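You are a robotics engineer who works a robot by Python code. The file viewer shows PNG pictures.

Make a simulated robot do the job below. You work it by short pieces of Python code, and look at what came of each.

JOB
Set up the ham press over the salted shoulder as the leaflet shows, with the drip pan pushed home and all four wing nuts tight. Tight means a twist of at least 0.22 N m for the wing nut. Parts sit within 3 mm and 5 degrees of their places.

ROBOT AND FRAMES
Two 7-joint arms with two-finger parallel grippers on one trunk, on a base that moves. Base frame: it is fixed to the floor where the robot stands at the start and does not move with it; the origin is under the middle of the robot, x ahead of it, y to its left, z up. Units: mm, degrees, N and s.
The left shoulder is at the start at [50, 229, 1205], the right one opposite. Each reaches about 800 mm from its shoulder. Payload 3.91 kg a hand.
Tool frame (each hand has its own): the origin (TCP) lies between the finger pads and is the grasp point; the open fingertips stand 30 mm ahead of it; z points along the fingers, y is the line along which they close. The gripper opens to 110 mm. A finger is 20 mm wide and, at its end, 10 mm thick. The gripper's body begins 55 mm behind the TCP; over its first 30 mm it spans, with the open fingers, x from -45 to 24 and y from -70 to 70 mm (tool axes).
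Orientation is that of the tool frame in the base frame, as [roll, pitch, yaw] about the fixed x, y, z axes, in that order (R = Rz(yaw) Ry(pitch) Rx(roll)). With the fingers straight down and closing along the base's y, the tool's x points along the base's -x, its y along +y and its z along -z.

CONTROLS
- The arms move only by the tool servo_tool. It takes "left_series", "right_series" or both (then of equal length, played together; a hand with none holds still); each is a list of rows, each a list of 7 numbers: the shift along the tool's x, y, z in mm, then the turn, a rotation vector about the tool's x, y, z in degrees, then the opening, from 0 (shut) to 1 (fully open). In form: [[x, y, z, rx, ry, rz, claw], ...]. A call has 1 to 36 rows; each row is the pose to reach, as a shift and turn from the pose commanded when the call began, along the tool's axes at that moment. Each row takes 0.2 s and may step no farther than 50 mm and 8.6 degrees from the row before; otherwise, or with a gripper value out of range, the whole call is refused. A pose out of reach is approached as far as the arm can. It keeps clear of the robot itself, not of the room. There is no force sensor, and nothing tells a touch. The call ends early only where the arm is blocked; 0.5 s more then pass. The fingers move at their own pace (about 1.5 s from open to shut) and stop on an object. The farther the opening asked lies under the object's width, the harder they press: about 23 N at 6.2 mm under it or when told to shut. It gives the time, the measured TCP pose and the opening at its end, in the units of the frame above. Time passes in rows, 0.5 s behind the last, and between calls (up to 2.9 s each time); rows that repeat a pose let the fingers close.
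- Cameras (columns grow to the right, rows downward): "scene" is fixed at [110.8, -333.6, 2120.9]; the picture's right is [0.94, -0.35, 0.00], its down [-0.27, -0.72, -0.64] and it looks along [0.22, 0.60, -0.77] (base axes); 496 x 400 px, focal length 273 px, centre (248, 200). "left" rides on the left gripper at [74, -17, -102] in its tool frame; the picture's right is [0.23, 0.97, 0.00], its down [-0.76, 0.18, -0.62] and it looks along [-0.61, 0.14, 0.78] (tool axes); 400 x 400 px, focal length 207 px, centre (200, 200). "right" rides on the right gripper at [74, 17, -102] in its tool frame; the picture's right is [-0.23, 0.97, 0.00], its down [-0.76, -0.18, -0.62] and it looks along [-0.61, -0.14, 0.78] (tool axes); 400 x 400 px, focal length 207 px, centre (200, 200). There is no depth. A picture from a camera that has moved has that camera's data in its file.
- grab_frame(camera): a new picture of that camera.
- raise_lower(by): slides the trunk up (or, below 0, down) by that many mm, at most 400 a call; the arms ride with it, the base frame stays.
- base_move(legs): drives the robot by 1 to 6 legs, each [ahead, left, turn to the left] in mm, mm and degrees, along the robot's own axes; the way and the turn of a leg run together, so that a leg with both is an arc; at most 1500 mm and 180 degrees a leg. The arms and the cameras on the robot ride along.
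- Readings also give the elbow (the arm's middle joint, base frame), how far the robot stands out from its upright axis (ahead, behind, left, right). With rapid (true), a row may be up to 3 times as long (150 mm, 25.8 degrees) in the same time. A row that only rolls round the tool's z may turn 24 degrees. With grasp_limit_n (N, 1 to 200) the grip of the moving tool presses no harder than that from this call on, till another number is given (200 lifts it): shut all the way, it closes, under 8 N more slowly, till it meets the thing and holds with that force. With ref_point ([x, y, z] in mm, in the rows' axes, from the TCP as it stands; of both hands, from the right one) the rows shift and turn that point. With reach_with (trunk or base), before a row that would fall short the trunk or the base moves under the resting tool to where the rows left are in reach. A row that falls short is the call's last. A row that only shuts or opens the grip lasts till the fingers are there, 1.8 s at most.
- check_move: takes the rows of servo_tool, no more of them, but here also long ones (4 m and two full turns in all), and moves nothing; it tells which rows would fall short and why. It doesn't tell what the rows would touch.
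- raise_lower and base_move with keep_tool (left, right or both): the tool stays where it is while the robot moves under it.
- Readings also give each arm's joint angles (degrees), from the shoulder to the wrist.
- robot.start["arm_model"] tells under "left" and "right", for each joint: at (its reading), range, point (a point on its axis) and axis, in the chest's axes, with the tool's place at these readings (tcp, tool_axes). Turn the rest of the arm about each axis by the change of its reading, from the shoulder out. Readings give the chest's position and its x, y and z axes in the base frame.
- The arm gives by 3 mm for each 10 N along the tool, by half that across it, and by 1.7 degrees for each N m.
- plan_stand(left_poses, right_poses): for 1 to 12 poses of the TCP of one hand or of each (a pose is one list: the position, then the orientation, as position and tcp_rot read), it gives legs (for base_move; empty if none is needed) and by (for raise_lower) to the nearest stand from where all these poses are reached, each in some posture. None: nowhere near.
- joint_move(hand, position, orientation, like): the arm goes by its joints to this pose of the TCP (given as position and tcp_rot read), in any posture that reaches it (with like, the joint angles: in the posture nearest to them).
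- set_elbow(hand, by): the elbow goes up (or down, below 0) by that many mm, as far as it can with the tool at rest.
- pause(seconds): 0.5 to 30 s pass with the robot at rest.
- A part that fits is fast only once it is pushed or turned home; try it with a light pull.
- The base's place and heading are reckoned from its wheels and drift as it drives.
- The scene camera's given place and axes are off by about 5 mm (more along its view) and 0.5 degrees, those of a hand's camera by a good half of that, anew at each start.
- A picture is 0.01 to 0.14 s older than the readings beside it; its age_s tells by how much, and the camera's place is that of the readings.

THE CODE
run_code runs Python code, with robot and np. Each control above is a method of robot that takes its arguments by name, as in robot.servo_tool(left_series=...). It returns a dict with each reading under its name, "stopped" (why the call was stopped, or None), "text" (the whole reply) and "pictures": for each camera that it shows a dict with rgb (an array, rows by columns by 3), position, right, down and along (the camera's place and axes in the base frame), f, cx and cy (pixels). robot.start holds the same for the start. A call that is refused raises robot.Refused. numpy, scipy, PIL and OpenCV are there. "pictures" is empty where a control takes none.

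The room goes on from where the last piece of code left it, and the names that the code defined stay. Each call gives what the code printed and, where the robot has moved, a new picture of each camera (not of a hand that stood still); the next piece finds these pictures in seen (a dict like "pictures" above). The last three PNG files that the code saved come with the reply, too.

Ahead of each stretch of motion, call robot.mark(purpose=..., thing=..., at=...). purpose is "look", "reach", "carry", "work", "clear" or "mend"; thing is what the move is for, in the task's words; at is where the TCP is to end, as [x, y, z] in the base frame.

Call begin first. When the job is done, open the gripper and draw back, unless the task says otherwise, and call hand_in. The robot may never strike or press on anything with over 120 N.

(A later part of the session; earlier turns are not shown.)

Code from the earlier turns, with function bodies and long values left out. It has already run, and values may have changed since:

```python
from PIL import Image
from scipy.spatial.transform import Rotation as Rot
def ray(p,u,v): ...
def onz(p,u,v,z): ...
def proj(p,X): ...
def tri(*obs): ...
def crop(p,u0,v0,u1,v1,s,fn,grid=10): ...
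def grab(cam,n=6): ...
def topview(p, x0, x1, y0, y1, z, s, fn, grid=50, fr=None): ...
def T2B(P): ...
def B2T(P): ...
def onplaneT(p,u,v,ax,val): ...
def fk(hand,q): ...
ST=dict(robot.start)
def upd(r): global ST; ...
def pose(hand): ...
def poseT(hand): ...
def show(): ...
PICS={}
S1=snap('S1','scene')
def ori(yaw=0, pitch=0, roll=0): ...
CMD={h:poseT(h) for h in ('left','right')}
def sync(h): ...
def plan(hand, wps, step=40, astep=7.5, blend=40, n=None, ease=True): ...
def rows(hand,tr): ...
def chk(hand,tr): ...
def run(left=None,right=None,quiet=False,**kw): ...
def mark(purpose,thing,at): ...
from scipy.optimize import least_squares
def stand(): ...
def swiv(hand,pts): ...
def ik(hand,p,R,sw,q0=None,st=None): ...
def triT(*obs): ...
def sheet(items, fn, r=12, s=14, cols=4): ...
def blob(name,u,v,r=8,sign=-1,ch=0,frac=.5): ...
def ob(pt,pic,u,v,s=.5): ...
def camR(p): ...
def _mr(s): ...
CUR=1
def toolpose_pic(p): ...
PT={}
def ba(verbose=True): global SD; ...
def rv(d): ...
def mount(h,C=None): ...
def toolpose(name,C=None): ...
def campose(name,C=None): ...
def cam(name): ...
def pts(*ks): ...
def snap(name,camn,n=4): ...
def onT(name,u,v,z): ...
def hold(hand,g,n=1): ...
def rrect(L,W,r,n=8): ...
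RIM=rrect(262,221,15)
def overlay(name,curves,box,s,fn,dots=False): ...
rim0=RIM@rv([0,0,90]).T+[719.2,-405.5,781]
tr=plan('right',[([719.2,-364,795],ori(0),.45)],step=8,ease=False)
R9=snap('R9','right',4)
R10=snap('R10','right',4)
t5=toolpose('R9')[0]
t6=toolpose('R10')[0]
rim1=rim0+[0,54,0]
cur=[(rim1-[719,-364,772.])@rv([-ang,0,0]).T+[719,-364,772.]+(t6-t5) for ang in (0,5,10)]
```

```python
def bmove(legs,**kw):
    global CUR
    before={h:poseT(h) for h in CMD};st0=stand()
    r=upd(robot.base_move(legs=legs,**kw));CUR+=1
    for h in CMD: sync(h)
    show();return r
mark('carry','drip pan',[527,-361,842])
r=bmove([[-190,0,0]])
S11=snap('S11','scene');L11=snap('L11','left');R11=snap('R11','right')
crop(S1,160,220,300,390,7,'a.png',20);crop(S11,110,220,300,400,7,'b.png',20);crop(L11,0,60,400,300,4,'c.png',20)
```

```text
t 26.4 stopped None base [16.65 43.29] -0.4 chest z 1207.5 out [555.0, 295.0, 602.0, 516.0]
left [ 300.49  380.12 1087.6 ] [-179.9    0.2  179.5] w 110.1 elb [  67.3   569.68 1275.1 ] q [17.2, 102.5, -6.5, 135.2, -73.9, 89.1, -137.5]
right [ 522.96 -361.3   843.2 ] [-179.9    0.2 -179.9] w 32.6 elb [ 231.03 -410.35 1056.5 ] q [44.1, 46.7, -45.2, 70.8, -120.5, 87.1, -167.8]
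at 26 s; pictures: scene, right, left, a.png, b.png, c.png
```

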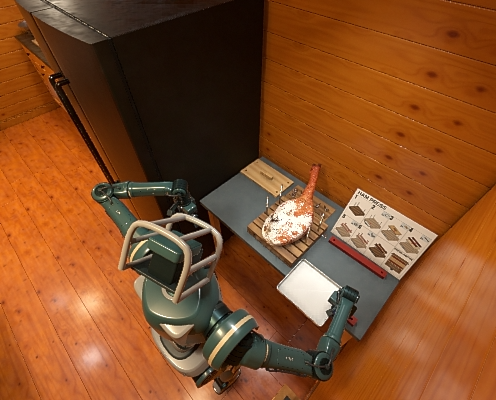

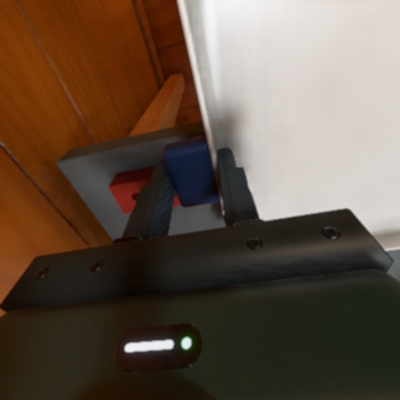

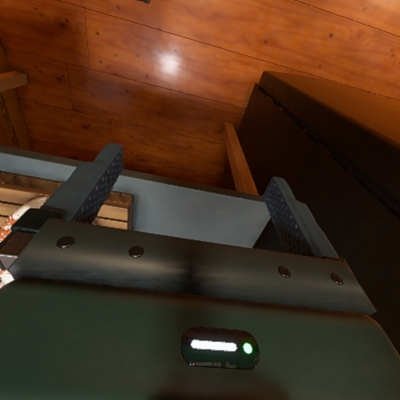

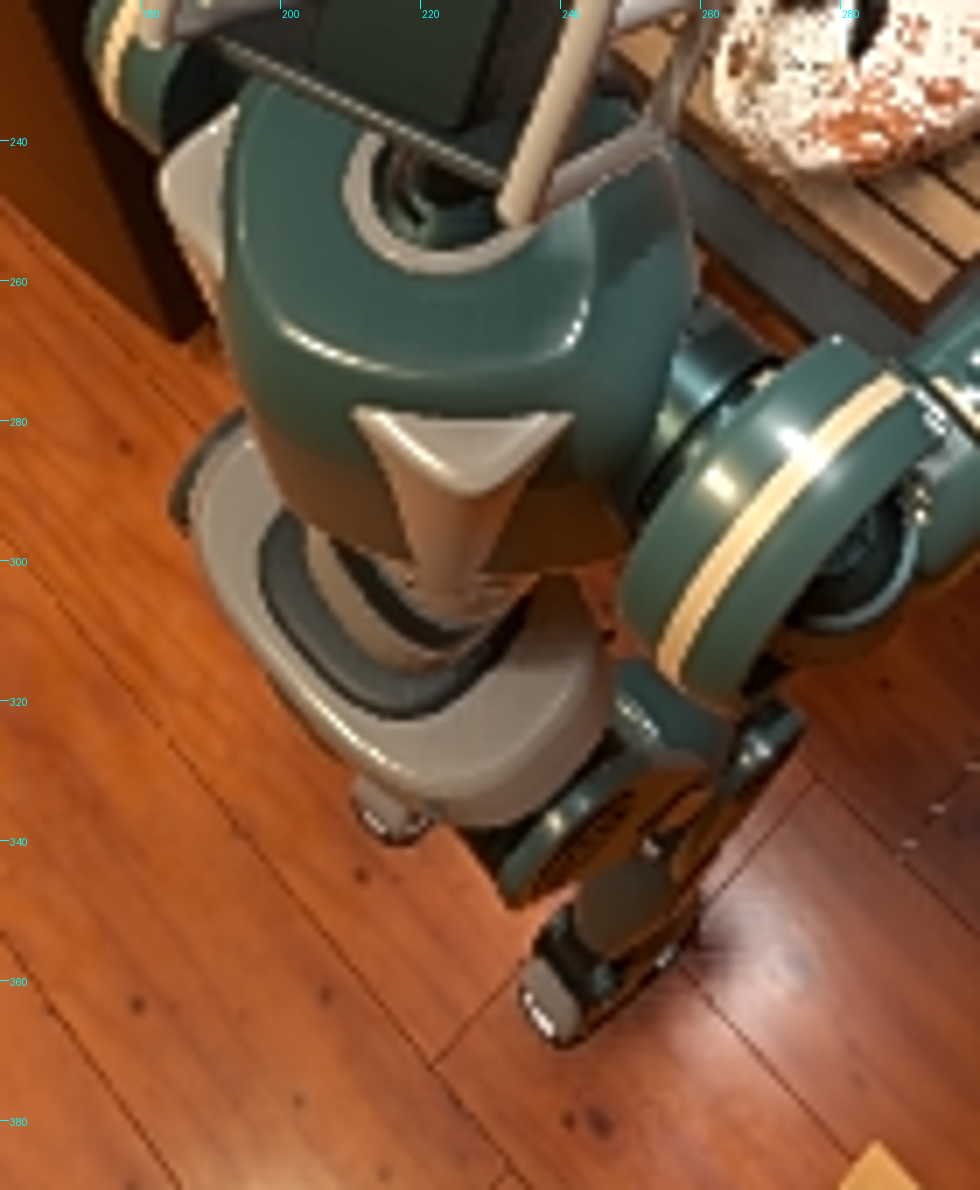

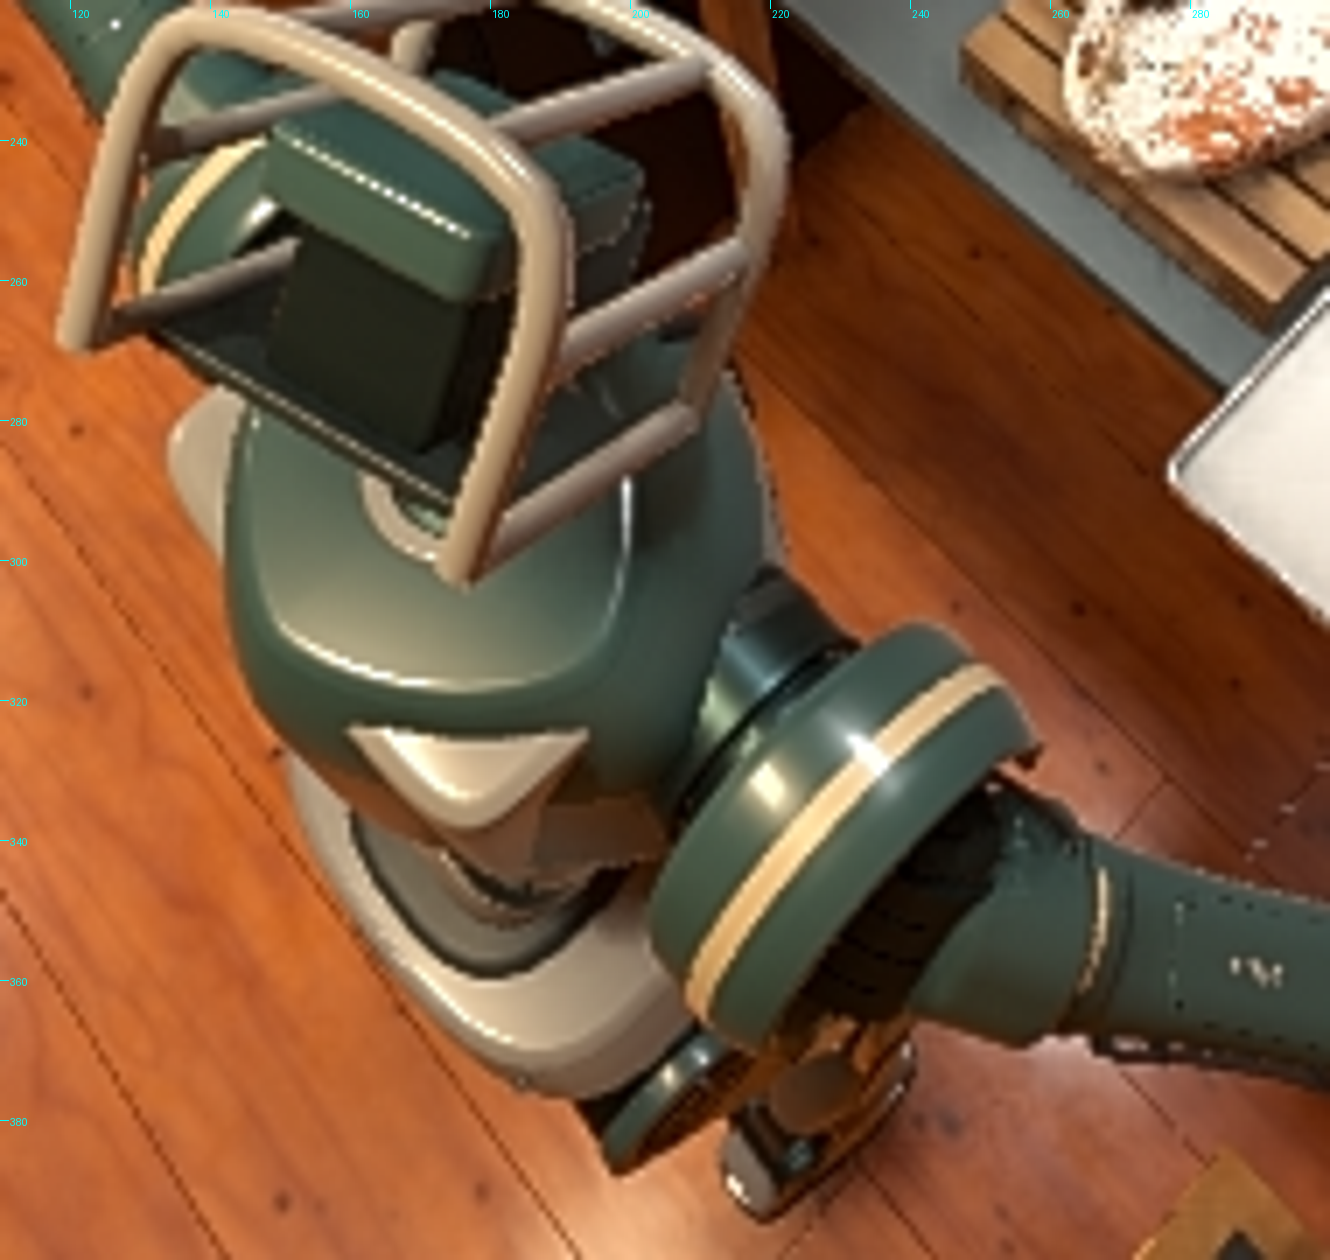

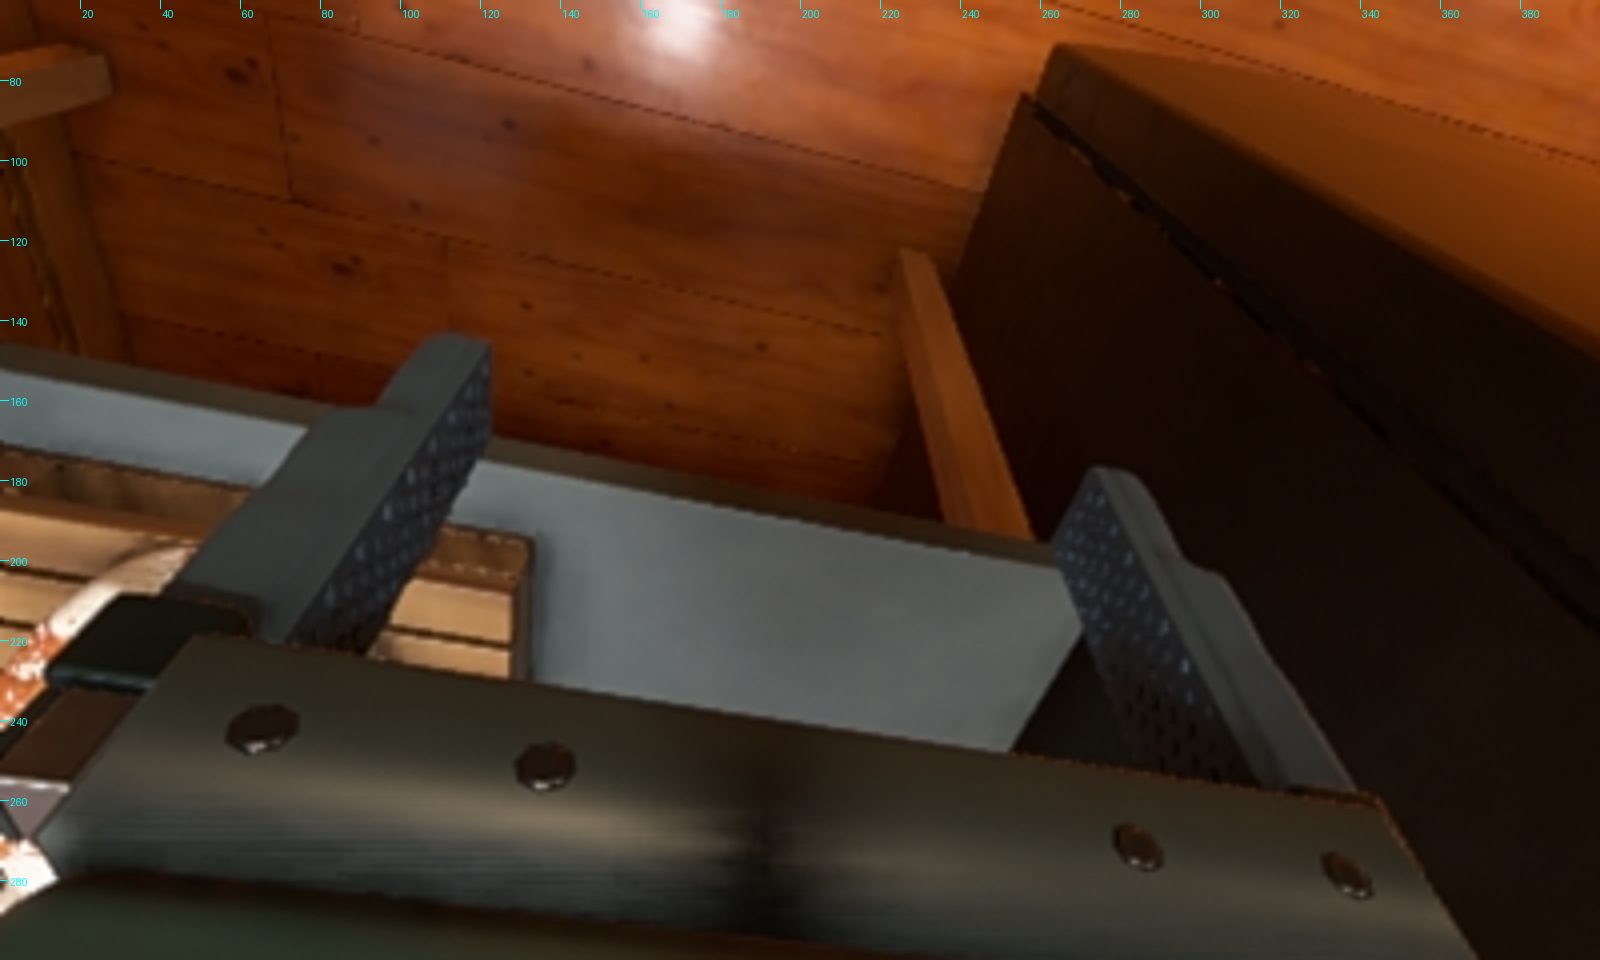

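```python
def vcam(hand,p,R):
    mt,mr=mount(hand);Rc=R@mr
    return dict(position=np.array(p)+R@mt,right=Rc[:,0],down=Rc[:,1],along=Rc[:,2],f=207,cx=200,cy=200)
print(stand())
T_=np.array([[575,215,775],[575,103,775],[575,-10,775],[575,268,814],[480,214,790]])
swl=swiv('left',fk('left',ST['left_joint angles'])[2]);print(swl)
for p,yaw,pit in [([440,290,915],-25,42),([440,290,915],-35,42),([450,300,900],-30,48),([450,310,900],-40,48)]:
    R=ori(yaw,pit);q,P_,e,m=ik('left',p,R,swl);c=vcam('left',p,R)
    print(p,yaw,pit,q,'elb',P_[3],round(e,1),round(m),'cam',c['position']);print(proj(c,T_).round().tolist())
def panpts(p,R):
    # pan outline from tool pose (tool +y = along the pan)
    return np.array([p+R@np.array([x,y,12]) for x in (-110,110) for y in (13,275)])
wp=[]
for th,b in ((0,-361),(15,-290),(35,-190),(55,-85),(75,25),(90.45,103)):
    t=np.radians(th);wp.append(([min(525,560-275*np.sin(t)-110*np.cos(t)) if th<70 else 275+(th-75)*.3,b,842-(th/90)*14],ori(-th)))
wp[0]=([440,-345,842],ori(-2))
trR=plan('right',wp,step=38,astep=7,blend=60)
q=None
for p,R,g in trR:
    q,P_,e,m=ik('right',p,R,-25,q);pp=panpts(p,R);print(p,'front',pp[pp[:,0].argmax()][:2],'rear',pp[pp[:,0].argmin()][:2],'elb',P_[3],round(m))
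print(chk('right',trR))
```

```text
[  12.75   39.8  1207.5    -0.4 ]
6.581817680074681
[440, 290, 915] -25 42 [  53.84   75.88  -83.46  126.49 -146.15   38.9  -131.91] elb [ 144.34  563.73 1153.4 ] 0.0 18 cam [316.26 328.05 939.82]
[[189.0, 121.0], [124.0, 122.0], [70.0, 123.0], [220.0, 147.0], [157.0, 82.0]]
[440, 290, 915] -35 42 [  49.75   77.1   -77.81  123.33 -130.59   32.65 -154.25] elb [ 136.51  565.8  1153.72] 0.0 18 cam [324.75 348.96 939.82]
[[206.0, 125.0], [147.0, 132.0], [103.0, 137.0], [238.0, 147.0], [169.0, 90.0]]
[450, 300, 900] -30 48 [  35.59   76.18  -67.8   121.04 -147.07   26.74 -140.88] elb [ 126.09  564.67 1137.1 ] 0.0 17 cam [328.41 349.64 911.28]
[[190.0, 115.0], [126.0, 117.0], [77.0, 118.0], [222.0, 143.0], [147.0, 79.0]]
[450, 310, 900] -40 48 [  28.65   77.16  -58.39  116.2  -114.46   21.98 -179.73] elb [ 116.61  566.59 1137.53] 0.0 -8 cam [338.88 380.   911.28]
[[202.0, 120.0], [147.0, 126.0], [107.0, 131.0], [232.0, 144.0], [154.0, 90.0]]
[ 510.39 -358.83  843.02] front [621.47 -84.27] rear [ 400.47 -345.43] elb [ 214.1  -410.32 1051.31] 5
[ 483.45 -353.54  842.63] front [597.78 -80.31] rear [ 373.69 -338.82] elb [ 190.14 -420.45 1044.48] 9
[ 448.77 -342.84  841.99] front [567.4  -71.45] rear [ 339.24 -326.37] elb [ 160.72 -429.43 1037.  ] 14
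[ 419.11 -324.44  841.13] front [560.56 -64.21] rear [ 311.39 -298.64] elb [ 138.75 -433.37 1031.26] 23
[ 396.08 -301.87  840.21] front [563.88 -57.8 ] rear [ 291.63 -264.99] elb [ 126.01 -434.2  1027.32] 22
[ 373.12 -274.71  839.23] front [565.45 -49.47] rear [ 273.09 -227.14] elb [ 118.01 -433.9  1024.23] 22
[ 348.6  -241.75  838.17] front [563.37 -37.79] rear [ 254.07 -184.02] elb [ 116.3  -432.64 1022.04] 21
[ 328.01 -210.54  837.2 ] front [562.86 -30.08] rear [ 240.01 -143.27] elb [ 122.86 -430.33 1021.11] 20
[ 310.27 -178.7   836.23] front [563.04 -24.33] rear [ 229.96 -102.42] elb [ 138.62 -425.54 1020.85] 17
[ 295.35 -146.18  835.26] front [563.98 -21.42] rear [224.2  -61.29] elb [ 162.95 -416.09 1020.84] 15
[ 283.37 -111.92  834.25] front [564.4  -18.39] rear [222.29 -19.52] elb [ 194.28 -399.06 1020.66] 15
[275.92 -76.73 833.22] front [565.76 -15.78] rear [225.74  22.02] elb [ 227.35 -373.42 1020.16] 16
[273.2 -41.  832.2] front [568.16 -14.02] rear [234.8   62.89] elb [ 256.7  -341.18 1019.63] 19
[274.25  -2.24 831.1 ] front [570.34  -9.6 ] rear [248.13 105.4 ] elb [ 281.14 -302.8  1019.6 ] 22
[275.73  33.83 830.04] front [568.97  -7.86] rear [262.29 143.77] elb [ 297.08 -266.05 1020.38] 23
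[277.41  65.55 829.08] front [563.72 -10.28] rear [276.97 176.32] elb [ 306.31 -233.68 1021.82] 23
[278.93  91.09 828.3 ] front [557.44  -9.69] rear [288.25 201.46] elb [ 310.85 -207.81 1023.53] 24
[279.63 103.   827.93] front [555.49 210.84] rear [291.77  -7.1 ] elb [ 312.16 -195.81 1024.51] 24
every row is in reach
at 26 s; pictures: scene
```

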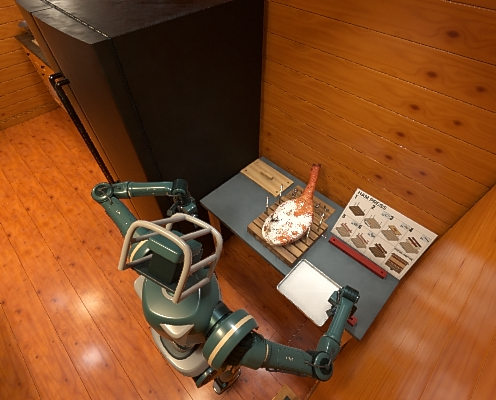

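```python
wp=[([470,-305,868],ori(-3)),([385,-215,868],ori(-25)),([300,-95,858],ori(-52)),([272,25,838],ori(-76)),([278,103,815],ori(-90.45))]
trR=plan('right',wp,step=38,astep=7,blend=60)
q=None;eb=[]
for p,R,g in trR:
    q,P_,e,m=ik('right',p,R,-25,q);pp=panpts(p,R);eb.append(P_[3][1]);print(p.round(),'front',pp[pp[:,0].argmax()][:2].round(),'rear',pp[pp[:,0].argmin()][:2].round(),'elb',P_[3][1].round())
trL=plan('left',[([450,305,900],ori(-30,48))],n=len(trR))
c1,c2=chk('right',trR),chk('left',trL);print(c1,c2)
if min(eb)>-422 and c1==c2=='every row is in reach':
    mark('carry','drip pan',[278,103,815])
    r=run(left=trL,right=trR)
    S12=snap('S12','scene');L12=snap('L12','left',6);R12=snap('R12','right')
    crop(L12,0,0,320,200,5,'a.png',20)
```

```text
[ 514. -352.  847.] front [626. -78.] rear [ 405. -339.] elb -408.0
[ 496. -333.  856.] front [613. -61.] rear [ 387. -317.] elb -415.0
[ 475. -310.  863.] front [598. -41.] rear [ 366. -292.] elb -420.0
[ 449. -283.  867.] front [601. -29.] rear [ 343. -253.] elb -423.0
[ 421. -253.  868.] front [601. -18.] rear [ 319. -211.] elb -424.0
[ 397. -226.  867.] front [602. -13.] rear [ 300. -172.] elb -423.0
[ 373. -197.  866.] front [603. -10.] rear [ 283. -132.] elb -420.0
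[ 351. -167.  864.] front [601.  -8.] rear [270. -93.] elb -414.0
[ 330. -137.  861.] front [597.  -9.] rear [258. -53.] elb -405.0
[ 312. -106.  858.] front [592. -11.] rear [250. -15.] elb -390.0
[298. -74. 854.] front [587. -12.] rear [247.  24.] elb -368.0
[287. -40. 849.] front [582. -13.] rear [249.  64.] elb -339.0
[279.  -2. 842.] front [575. -10.] rear [253. 106.] elb -302.0
[275.  34. 835.] front [568. -10.] rear [262. 144.] elb -266.0
[275.  64. 827.] front [561. -13.] rear [275. 175.] elb -235.0
[277.  91. 819.] front [555. -10.] rear [286. 201.] elb -208.0
[278. 103. 815.] front [554. 211.] rear [290.  -7.] elb -196.0
every row is in reach every row is in reach
at 26 s; pictures: scene
```

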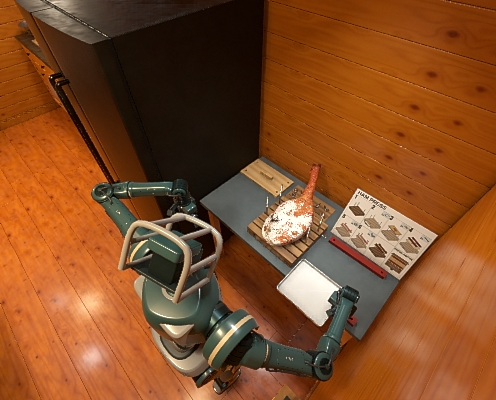

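```python
wp=[([470,-303,868],ori(-3)),([385,-212,870],ori(-25)),([297,-95,868],ori(-52)),([267,25,852],ori(-76)),([278,103,815],ori(-90.45))]
trR=plan('right',wp,step=38,astep=7,blend=60)
trL=plan('left',[([450,305,900],ori(-30,48))],n=len(trR))
mark('carry','drip pan',[278,103,815])
r=run(left=trL,right=trR)
S12=snap('S12','scene');L12=snap('L12','left',6);R12=snap('R12','right')
crop(L12,0,0,320,200,5,'a.png',20)
```

```text
t 31.0 stopped None base [16.65 43.29] -0.4 chest z 1207.3 out [491.0, 295.0, 587.0, 295.0]
left [452.11 305.3  897.9 ] [179.8  47.9 150.1] w 110.1 elb [  97.51  553.5  1089.5 ] q [4.4, 68.9, -31.2, 120.8, -137.2, 33.5, -159.9]
right [279.69 104.2  813.6 ] [-179.1   -0.3   89.7] w 32.7 elb [ 281.96 -197.07  985.2 ] q [44.5, 4.5, -87.8, 100.9, -134.1, 95.8, 3.0]
left err [ 2.11  0.3  -2.1 ] [0.17, 0.02, 0.25]
right err [ 1.69  1.2  -1.4 ] [0.31, 0.9, 0.15]
at 31 s; pictures: scene, right, left, a.png
```

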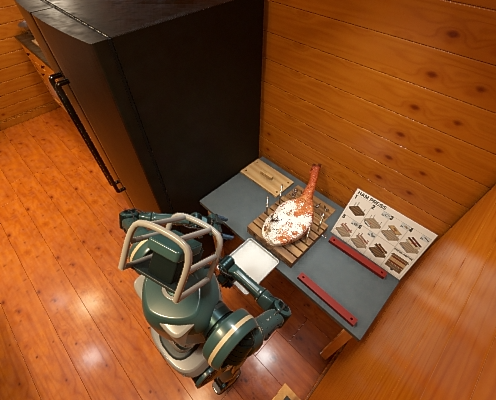

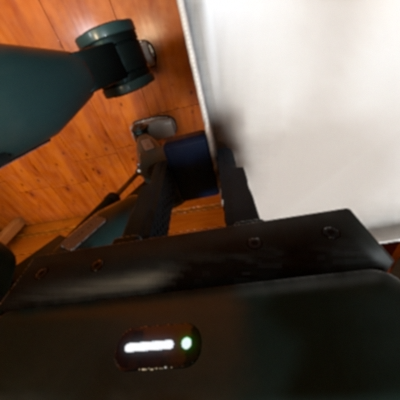

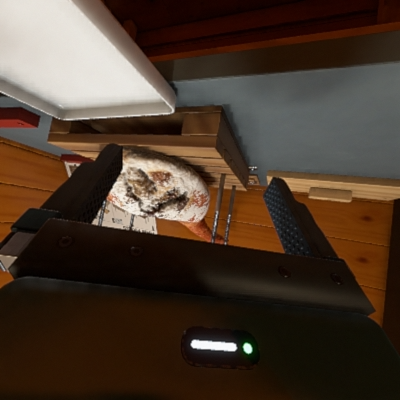

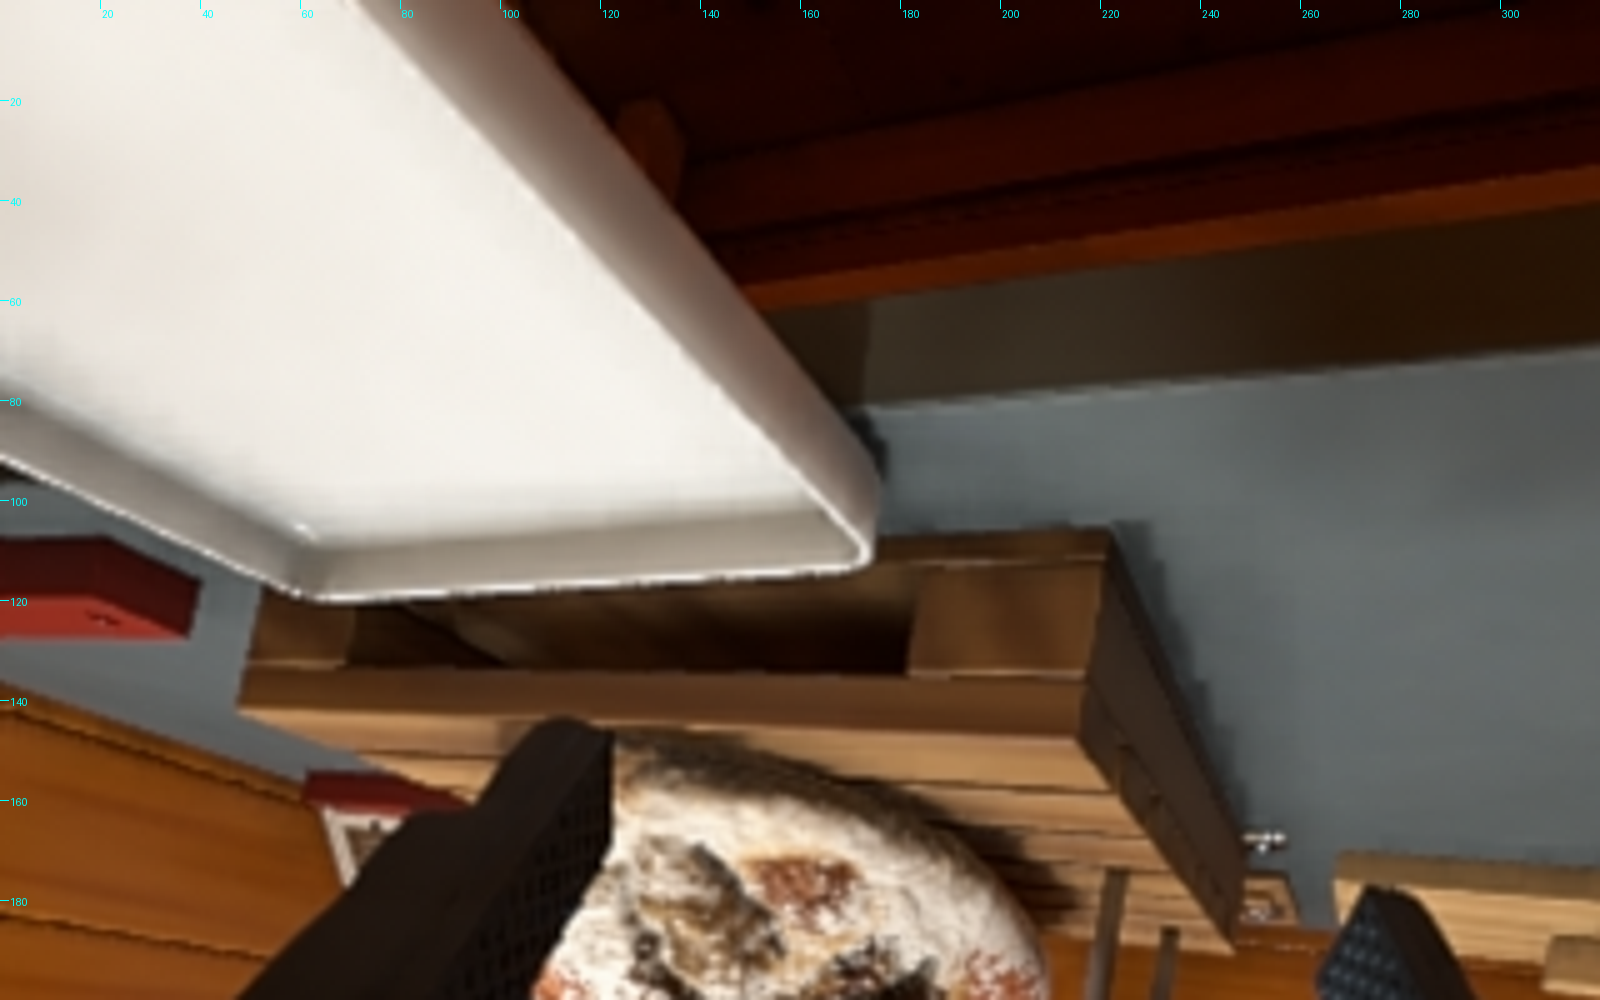

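```python
items=[('L12',215.6,147.3,'dFLt'),('L12',222,105.3,'dFLb'),('L12',47.5,142,'dFRt'),('L12',181.3,135,'slotLT'),('L12',183.5,112.3,'slotLB'),('L12',69,133,'slotRT'),('L12',217,134,'rail top'),('L12',221,111.5,'floor top'),('L12',246.5,190.5,'dBLt'),('L11',128.3,208,'dFLt'),('L11',133.5,194.3,'dFLb'),('L12',20.3,123.5,'bNL')]
sheet(items,'a.png')
crop(L12,190,150,400,260,8,'b.png',10)
crop(S12,200,215,320,310,10,'c.png',10)
```

```text
at 31 s; pictures: a.png, b.png, c.png
```

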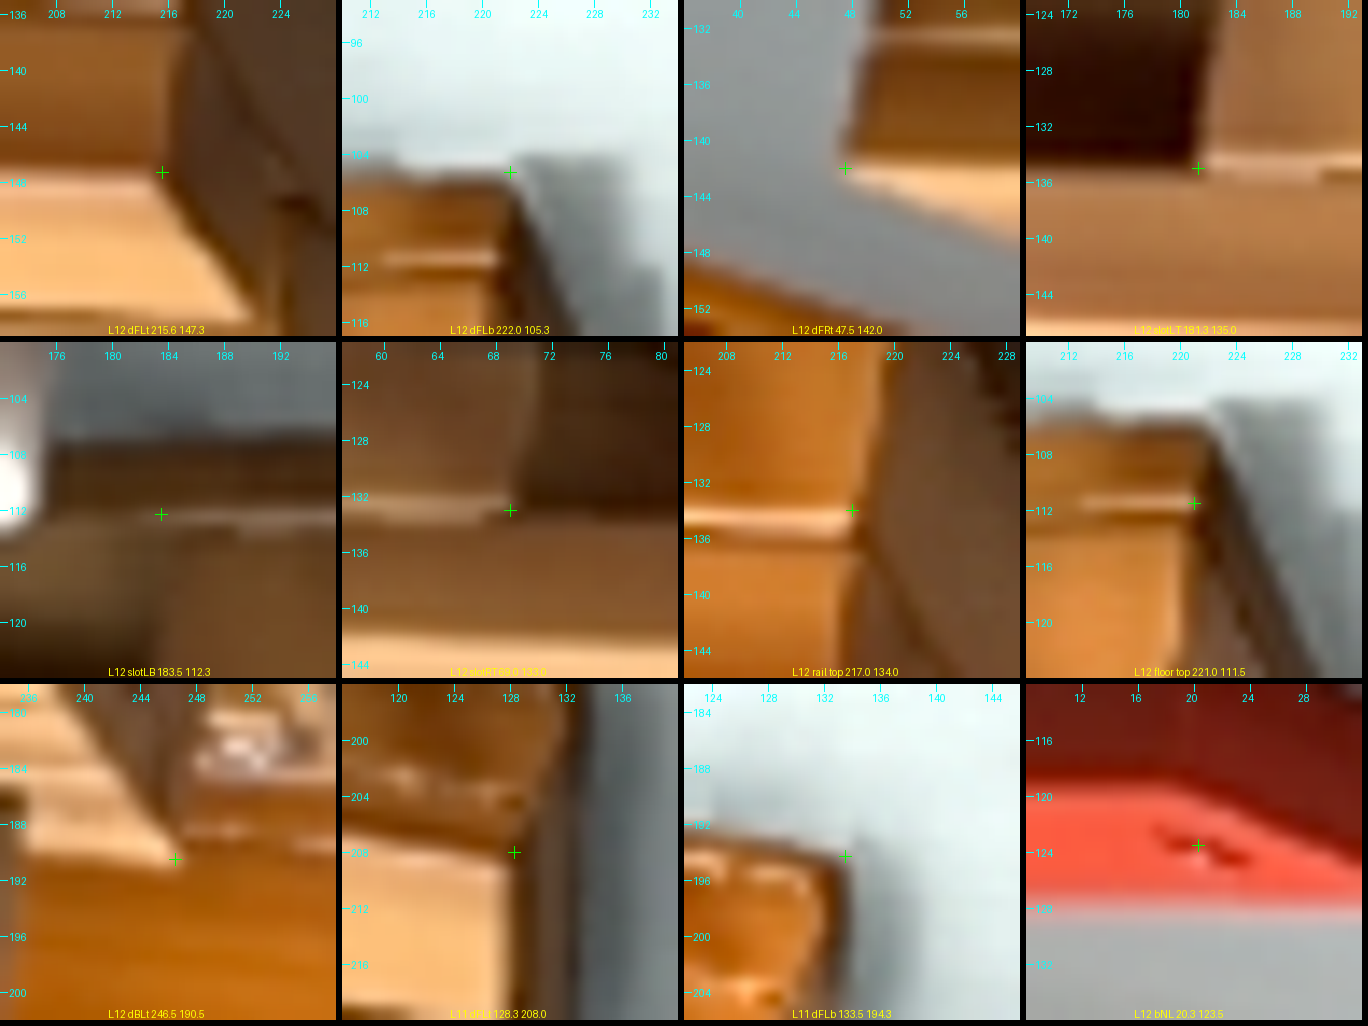

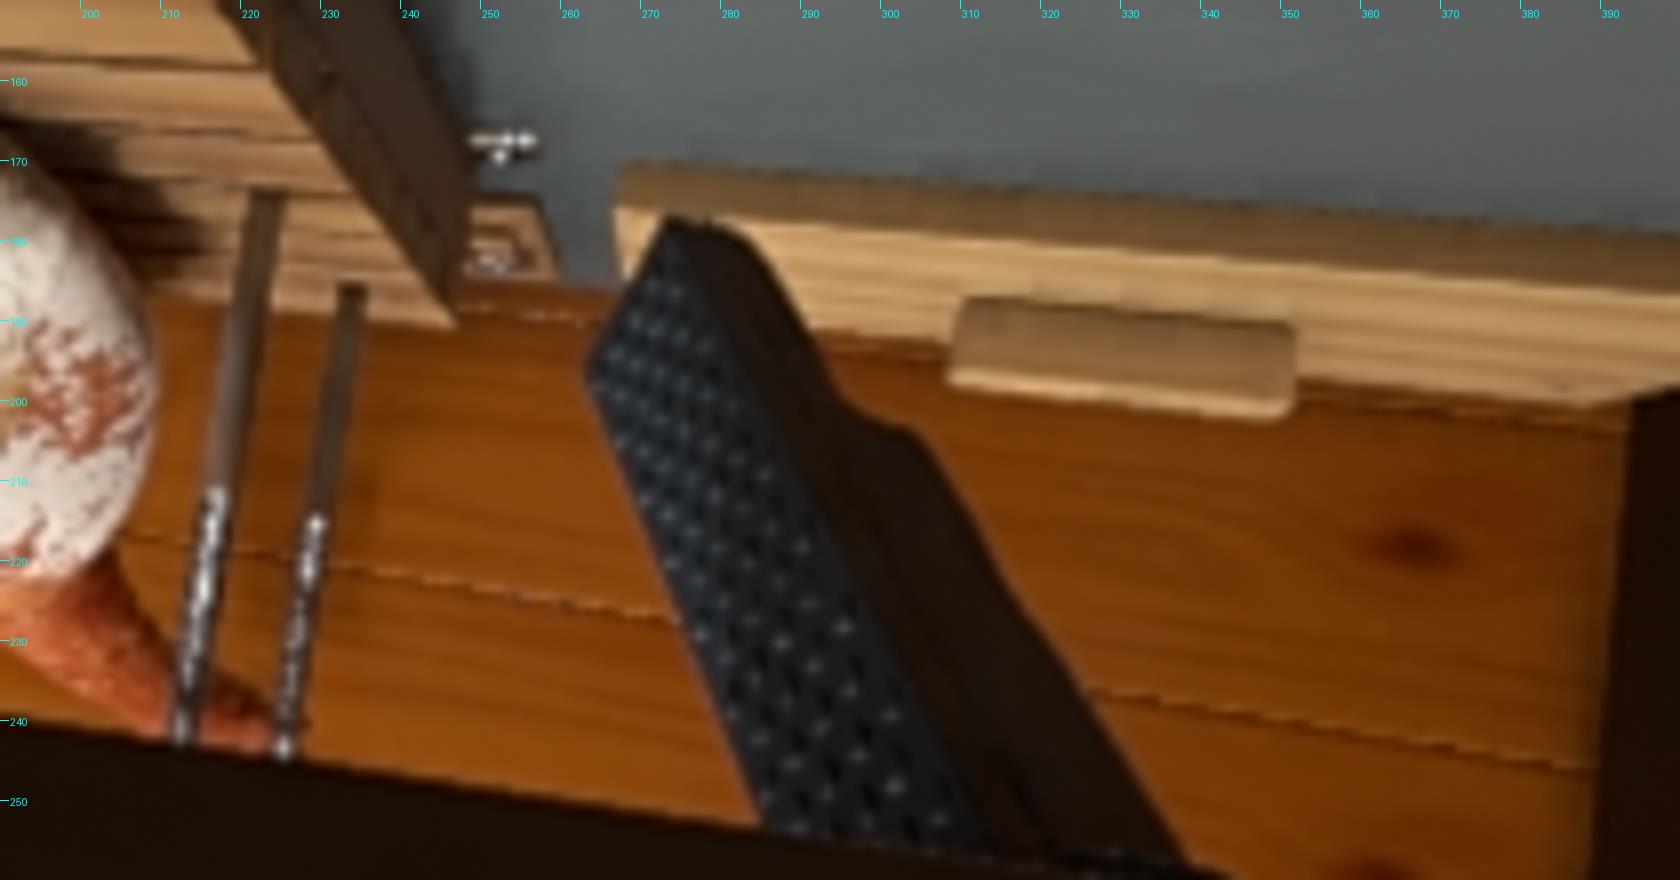

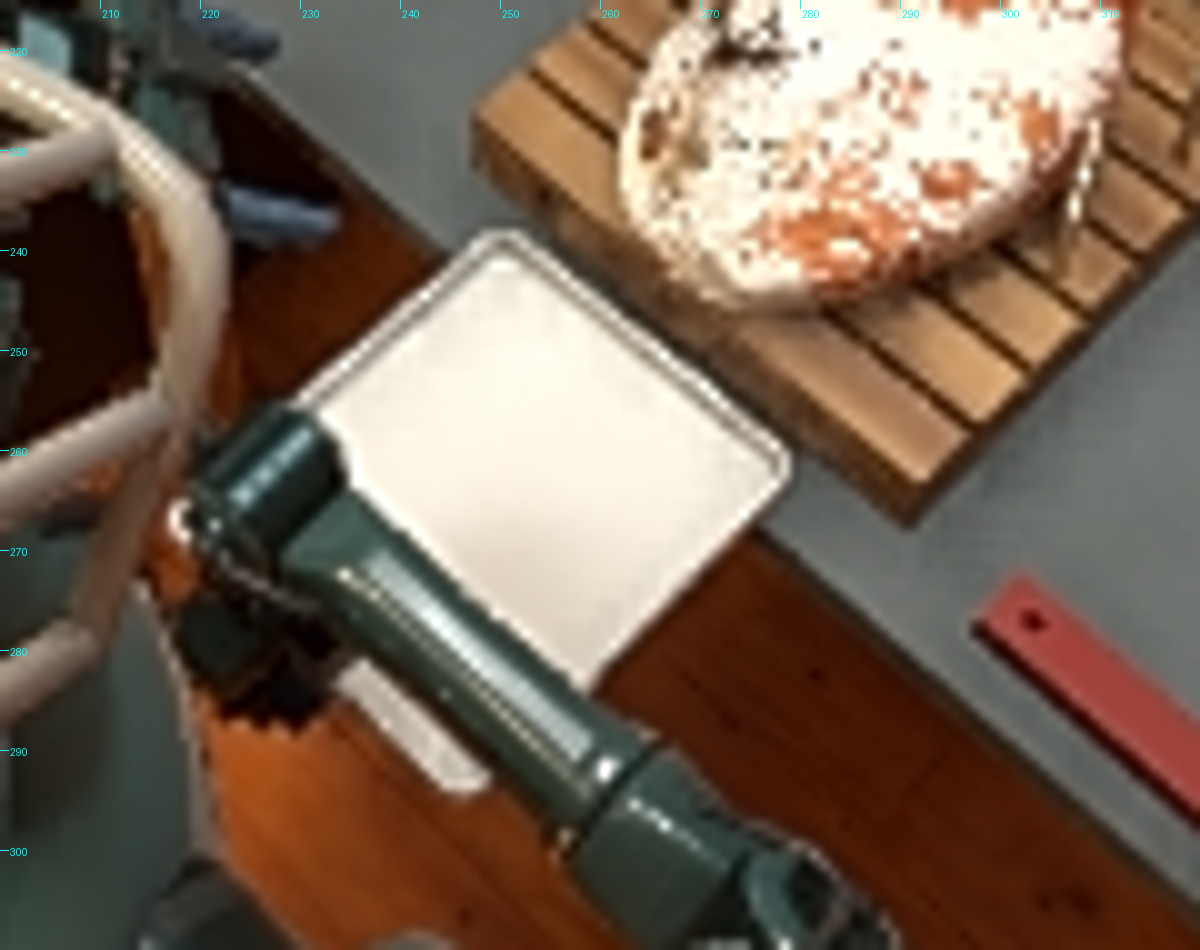

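```python
for a in [('dFLt','L12',215.4,147.4),('dFLb','L12',222.2,105.4),('dFRt','L12',47.3,142),('bNL','L12',20.6,123.7),('dFLt','L11',128,208.5),('dFLb','L11',133.6,194.4),('dFRt','S0',292.2,263.3),('dFRb','S0',290.8,267.8),('dBLt','L12',247.2,190.9),('dBLt','S0',281.7,195.6,1)]: ob(*a)
ba();pts('dFLt','dFLb','dFRt','dFRb','dBLt','bNL')
def onface(name,u,v,A,B):
    # vertical plane through A,B
    o,d=ray(cam(name),u,v);n=np.cross(B-A,[0,0,1.]);return o+d*((A-o)@n)/(d@n)
for nm,u,v in [('LT',181.3,135),('LB',183.6,112.4),('RT',69.3,133),('railtop',217.4,134.8),('floor',221.2,111.5)]:
    print(nm,onface('L12',u,v,PT['dFLt'],PT['dFRt']))
def edgepts(name,pts_,half=3,mode='ridge'):
    a=PICS[name]['rgb'].astype(np.float32).mean(2);out=[]
    from scipy.ndimage import map_coordinates
    for (p0,p1,n) in pts_:
        p0=np.array(p0,float);p1=np.array(p1,float);d=(p1-p0)/np.linalg.norm(p1-p0);nn=np.array([-d[1],d[0]])
        for t in np.linspace(0,1,n):
            c=p0+(p1-p0)*t;s=np.linspace(-half,half,int(half*20)+1);q=c+s[:,None]*nn
            v=map_coordinates(a,[q[:,1]-.5,q[:,0]-.5],order=3)
            k=np.argmax(v) if mode=='ridge' else np.argmax(np.abs(np.gradient(v)))
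            out.append(q[k])
    return np.array(out)
E1=edgepts('L12',[((70,119.7),(165,114),10),((5,93),(52,116),6),((140,76),(168,105),5)],2.5)
E2=edgepts('L12',[((75,4),(130,65),6)],3,'edge')
E3=edgepts('S12',[((255,240.5),(276,257),6),((232,254),(247,240),5),((262,279.5),(276,265),5)],2.5,'edge')
tR,RR=toolpose('R12')
def panframe(x,t=None,R=None):
    t=tR if t is None else t;R=RR if R is None else R
    # pan axes: x along pan (tool +y), z up (tool -z)
    B=np.array([R[:,1],np.cross(-R[:,2],R[:,1]),-R[:,2]]).T
    return t+R@np.array([0,13,13.4])+B@x[:3],B@rv(x[3:])
def segdist(P,Q):
    A=Q;B=np.roll(Q,-1,0);d=B-A
    t=np.clip(((P[:,None]-A)*d).sum(2)/(d*d).sum(1).clip(1e-9),0,1)
    return np.linalg.norm(P[:,None]-(A+t[...,None]*d),axis=2).min(1)
RIMc=rrect(260,219,14)+[1,0,0]
def f(x):
    o,B=panframe(x);W=RIMc@B.T+o;W2=RIM@B.T+o
    ok=(W-cam('L12')['position'])@cam('L12')['along']>20
    return np.r_[segdist(E1,proj(cam('L12'),W[ok]))/.4,segdist(E2,proj(cam('L12'),W[ok]))/1.,segdist(E3,proj(cam('S12'),W2))/.6,x[:3]/[1.5,1.5,1.5],x[3:]/[1,3,1]]
s=least_squares(f,np.zeros(6),loss='soft_l1');print(s.x,np.sqrt(np.diag(np.linalg.inv(s.jac.T@s.jac))));XP=s.x
o,B=panframe(s.x);print('rear',o,'front L/R',o+B@[262,110.5,0],o+B@[262,-110.5,0],Rot.from_matrix(B).as_euler('xyz',degrees=True))
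overlay('L12',[RIMc@B.T+o,RIM@B.T+o-23*B[:,2]],(0,0,240,160),6,'a.png');overlay('S12',[RIM@B.T+o],(200,215,320,310),8,'b.png');
```

```text
left [ 5.77 -0.81 -2.48 -0.17  0.17  0.1 ] +- [0.67 0.56 0.86 0.16 0.17 0.14]
right [-1.15  3.47  0.01  0.25 -0.09 -0.09] +- [0.64 0.35 0.73 0.1  0.14 0.09]
scene [ 0.43  1.64  1.62 -0.36  0.27  0.72] +- [5.81 6.26 5.03 0.25 0.23 0.28]
fing [ 0.31  0.88 -0.27] +- [0.14 0.29 0.68]
('st', 0) [-0.01 -4.28 -0.2 ] +- [1.44 1.6  0.3 ]
('st', 1) [-0.29 -1.74  0.1 ] +- [1.51 1.46 0.25]
('st', 2) [0. 0. 0.] +- [0. 0. 0.]
rms 0.3952545834113312 bad []
dFLt [576.3  265.98 817.51] +- [1.84 0.99 1.13]
dFLb [576.84 266.36 759.98] +- [1.91 1.01 1.29]
dFRt [574.5  -63.43 817.58] +- [1.7  1.53 1.15]
dFRb [574.01 -62.74 759.61] +- [1.9  1.56 1.46]
dBLt [883.83 265.83 821.96] +- [8.2  2.24 2.57]
bNL [ 568.33 -145.34  785.16] +- [1.77 1.32 1.21]
LT [576.02 213.84 801.59]
LB [576.   211.22 768.48]
RT [574.79  -9.66 800.48]
railtop [576.31 266.26 800.71]
floor [576.31 266.31 768.87]
[-1.11  0.58 -6.17 -1.41  1.08  0.16] [1.16 1.1  1.5  0.15 0.4  0.35]
rear [291.91 105.47 793.54] front L/R [553.9  215.4  782.22] [553.6   -5.55 786.6 ] [-1.14  2.   -0.12]
at 31 s; pictures: a.png, b.png
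```

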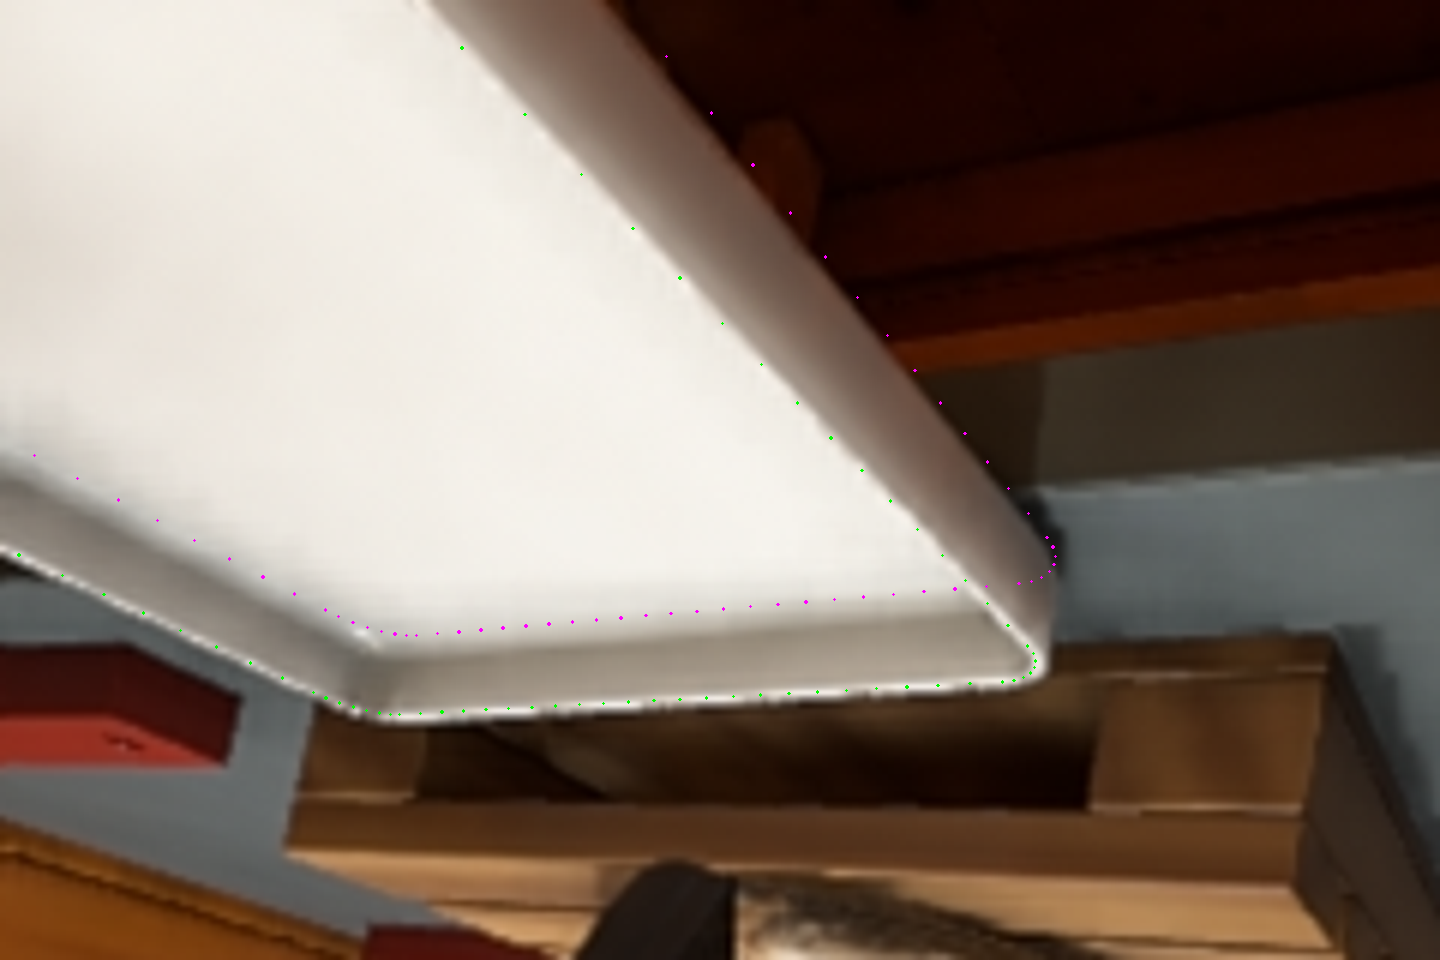

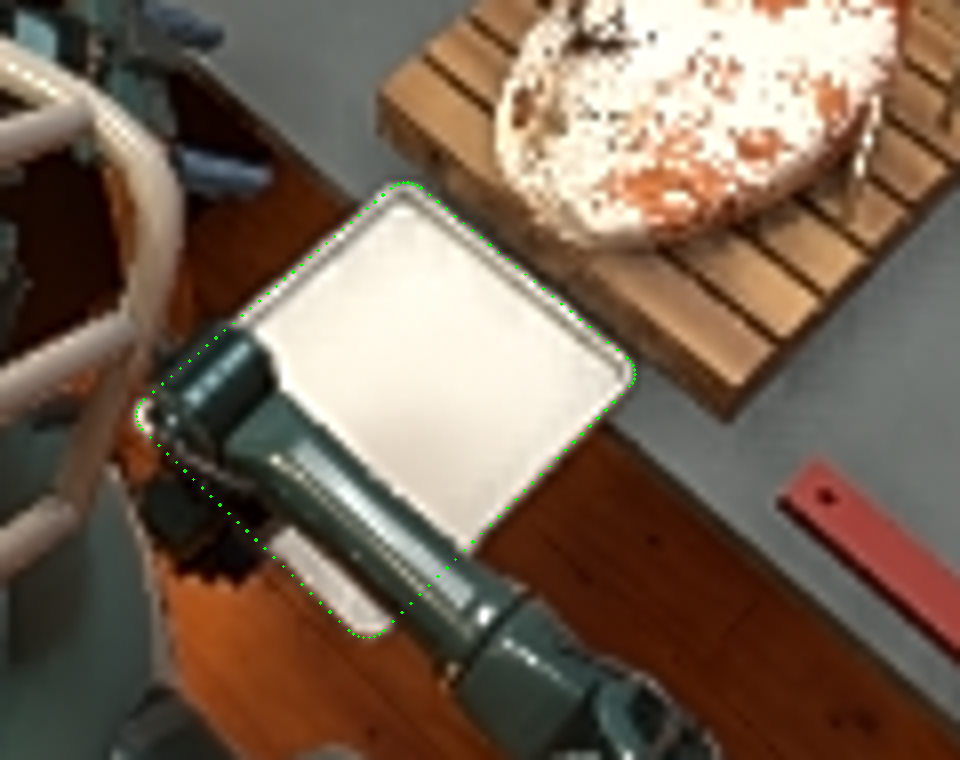

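```python
from scipy.ndimage import map_coordinates
def snapedges(name,W,half=3,mode='edge',mask=None,sign=0,ch=None,minc=4):
    # W: ordered 3D polyline; search along image normals
    c=cam(name);ok=(W-c['position'])@c['along']>20
    uv=proj(c,W);a=PICS[name]['rgb'].astype(np.float32);a=a.mean(2) if ch is None else a@np.array(ch,np.float32)
    out=[];H_,W_=a.shape
    for i in range(len(W)):
        if not ok[i]: continue
        u,v=uv[i]
        if not(4<u<W_-4 and 4<v<H_-4) or (mask and not mask(u,v)): continue
        d=uv[min(i+1,len(W)-1)]-uv[max(i-1,0)];d/=np.linalg.norm(d);nn=np.array([-d[1],d[0]])
        s=np.linspace(-half,half,int(half*20)+1);q=uv[i]+s[:,None]*nn
        val=np.mean([map_coordinates(a,[q[:,1]-.5+k*d[1],q[:,0]-.5+k*d[0]],order=3) for k in (-1,0,1)],0)
        g=np.gradient(val)*10
        sc=val-val.mean() if mode=='ridge' else (np.abs(g) if sign==0 else sign*g)
        k=np.argmax(sc)
        if 0<k<len(s)-1 and sc[k]>minc: out.append(q[k])
    return np.array(out).reshape(-1,2)
Es={'R3':snapedges('R3',rim0,3,mask=lambda u,v:not(115<u<145 and v>160) and not(250<u<278 and v>135)),
 'R4':snapedges('R4',rim0,3),'R5':snapedges('R5',rim0,3),
 'R1':snapedges('R1',rim0,2,mask=lambda u,v:not(60<u<135 and v>165)),'S0':snapedges('S0',rim0,1.5)}
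def restrim(x): return rrect(x[0],x[1],x[6])@rv([0,0,90+x[5]]).T+x[2:5]
def f(x): return np.concatenate([segdist(E,proj(cam(k),restrim(x)))/(.5 if k!='R1' else .8) for k,E in Es.items()])
s=least_squares(f,[262,221,719.2,-405.5,781,0,15],loss='soft_l1');print(s.x,np.sqrt(np.diag(np.linalg.inv(s.jac.T@s.jac))));PANX=s.x
for k in ('R5','R9','R10'):print(k,toolpose(k)[0])
Image.fromarray(np.hstack([PICS[k]['rgb'][110:250,140:270] for k in ('R9','R10','R11','R12')])).resize((1560,420),Image.BICUBIC).save('a.png')
```

```text
[ 261.69  220.64  719.46 -407.43  782.5     0.01   14.78] [0.4  0.27 0.1  0.15 0.19 0.07 0.53]
R5 [ 719.52 -420.77  794.23]
R9 [ 718.37 -364.08  794.21]
R10 [ 716.65 -363.01  840.92]
at 31 s; pictures: a.png
```

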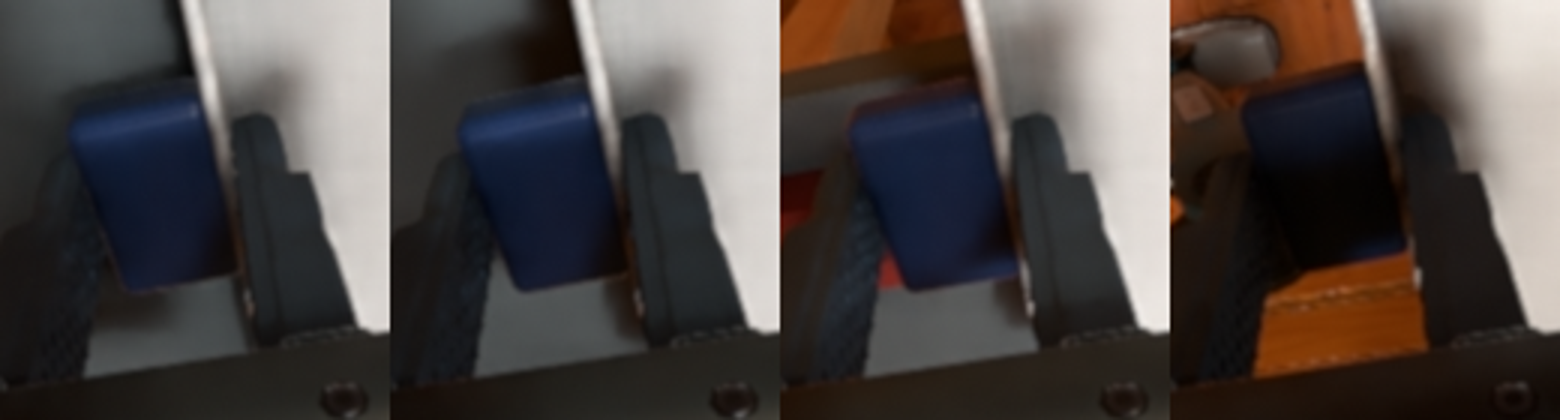

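```python
def gam(name,g=.5):
    q=dict(PICS[name]);q['rgb']=((q['rgb']/255.)**g*255).astype(np.uint8);return q
R12=snap('R12','right',12)
crop(gam('R12'),130,110,280,250,9,'a.png');crop(gam('R11'),130,110,280,250,9,'b.png')
RIM=rrect(261.7,220.6,14.8)
def tabpts(name,z):
    c=cam(name);t,R=toolpose(name)
    return lambda u,v:R.T@(onz(c,u,v,t[2]-z)-t)
for k in ('R9','R10','R11','R12'):
    c=cam(k);t,R=toolpose(k)
    E=edgepts(k,[((182,10),(208,135),12)],4)
    print(k,np.polyfit(E[:,1],E[:,0],1)*[100,1])
Image.fromarray(np.hstack([gam(k,.8)['rgb'][190:270,320:400] for k in ('R9','R10','R11','R12')])).resize((1600,400),Image.BICUBIC).save('c.png')
```

```text
R9 [ 21.11 180.94]
R10 [ 20.83 181.32]
R11 [ 20.81 181.4 ]
R12 [ 21.84 179.91]
at 31 s; pictures: a.png, b.png, c.png
```

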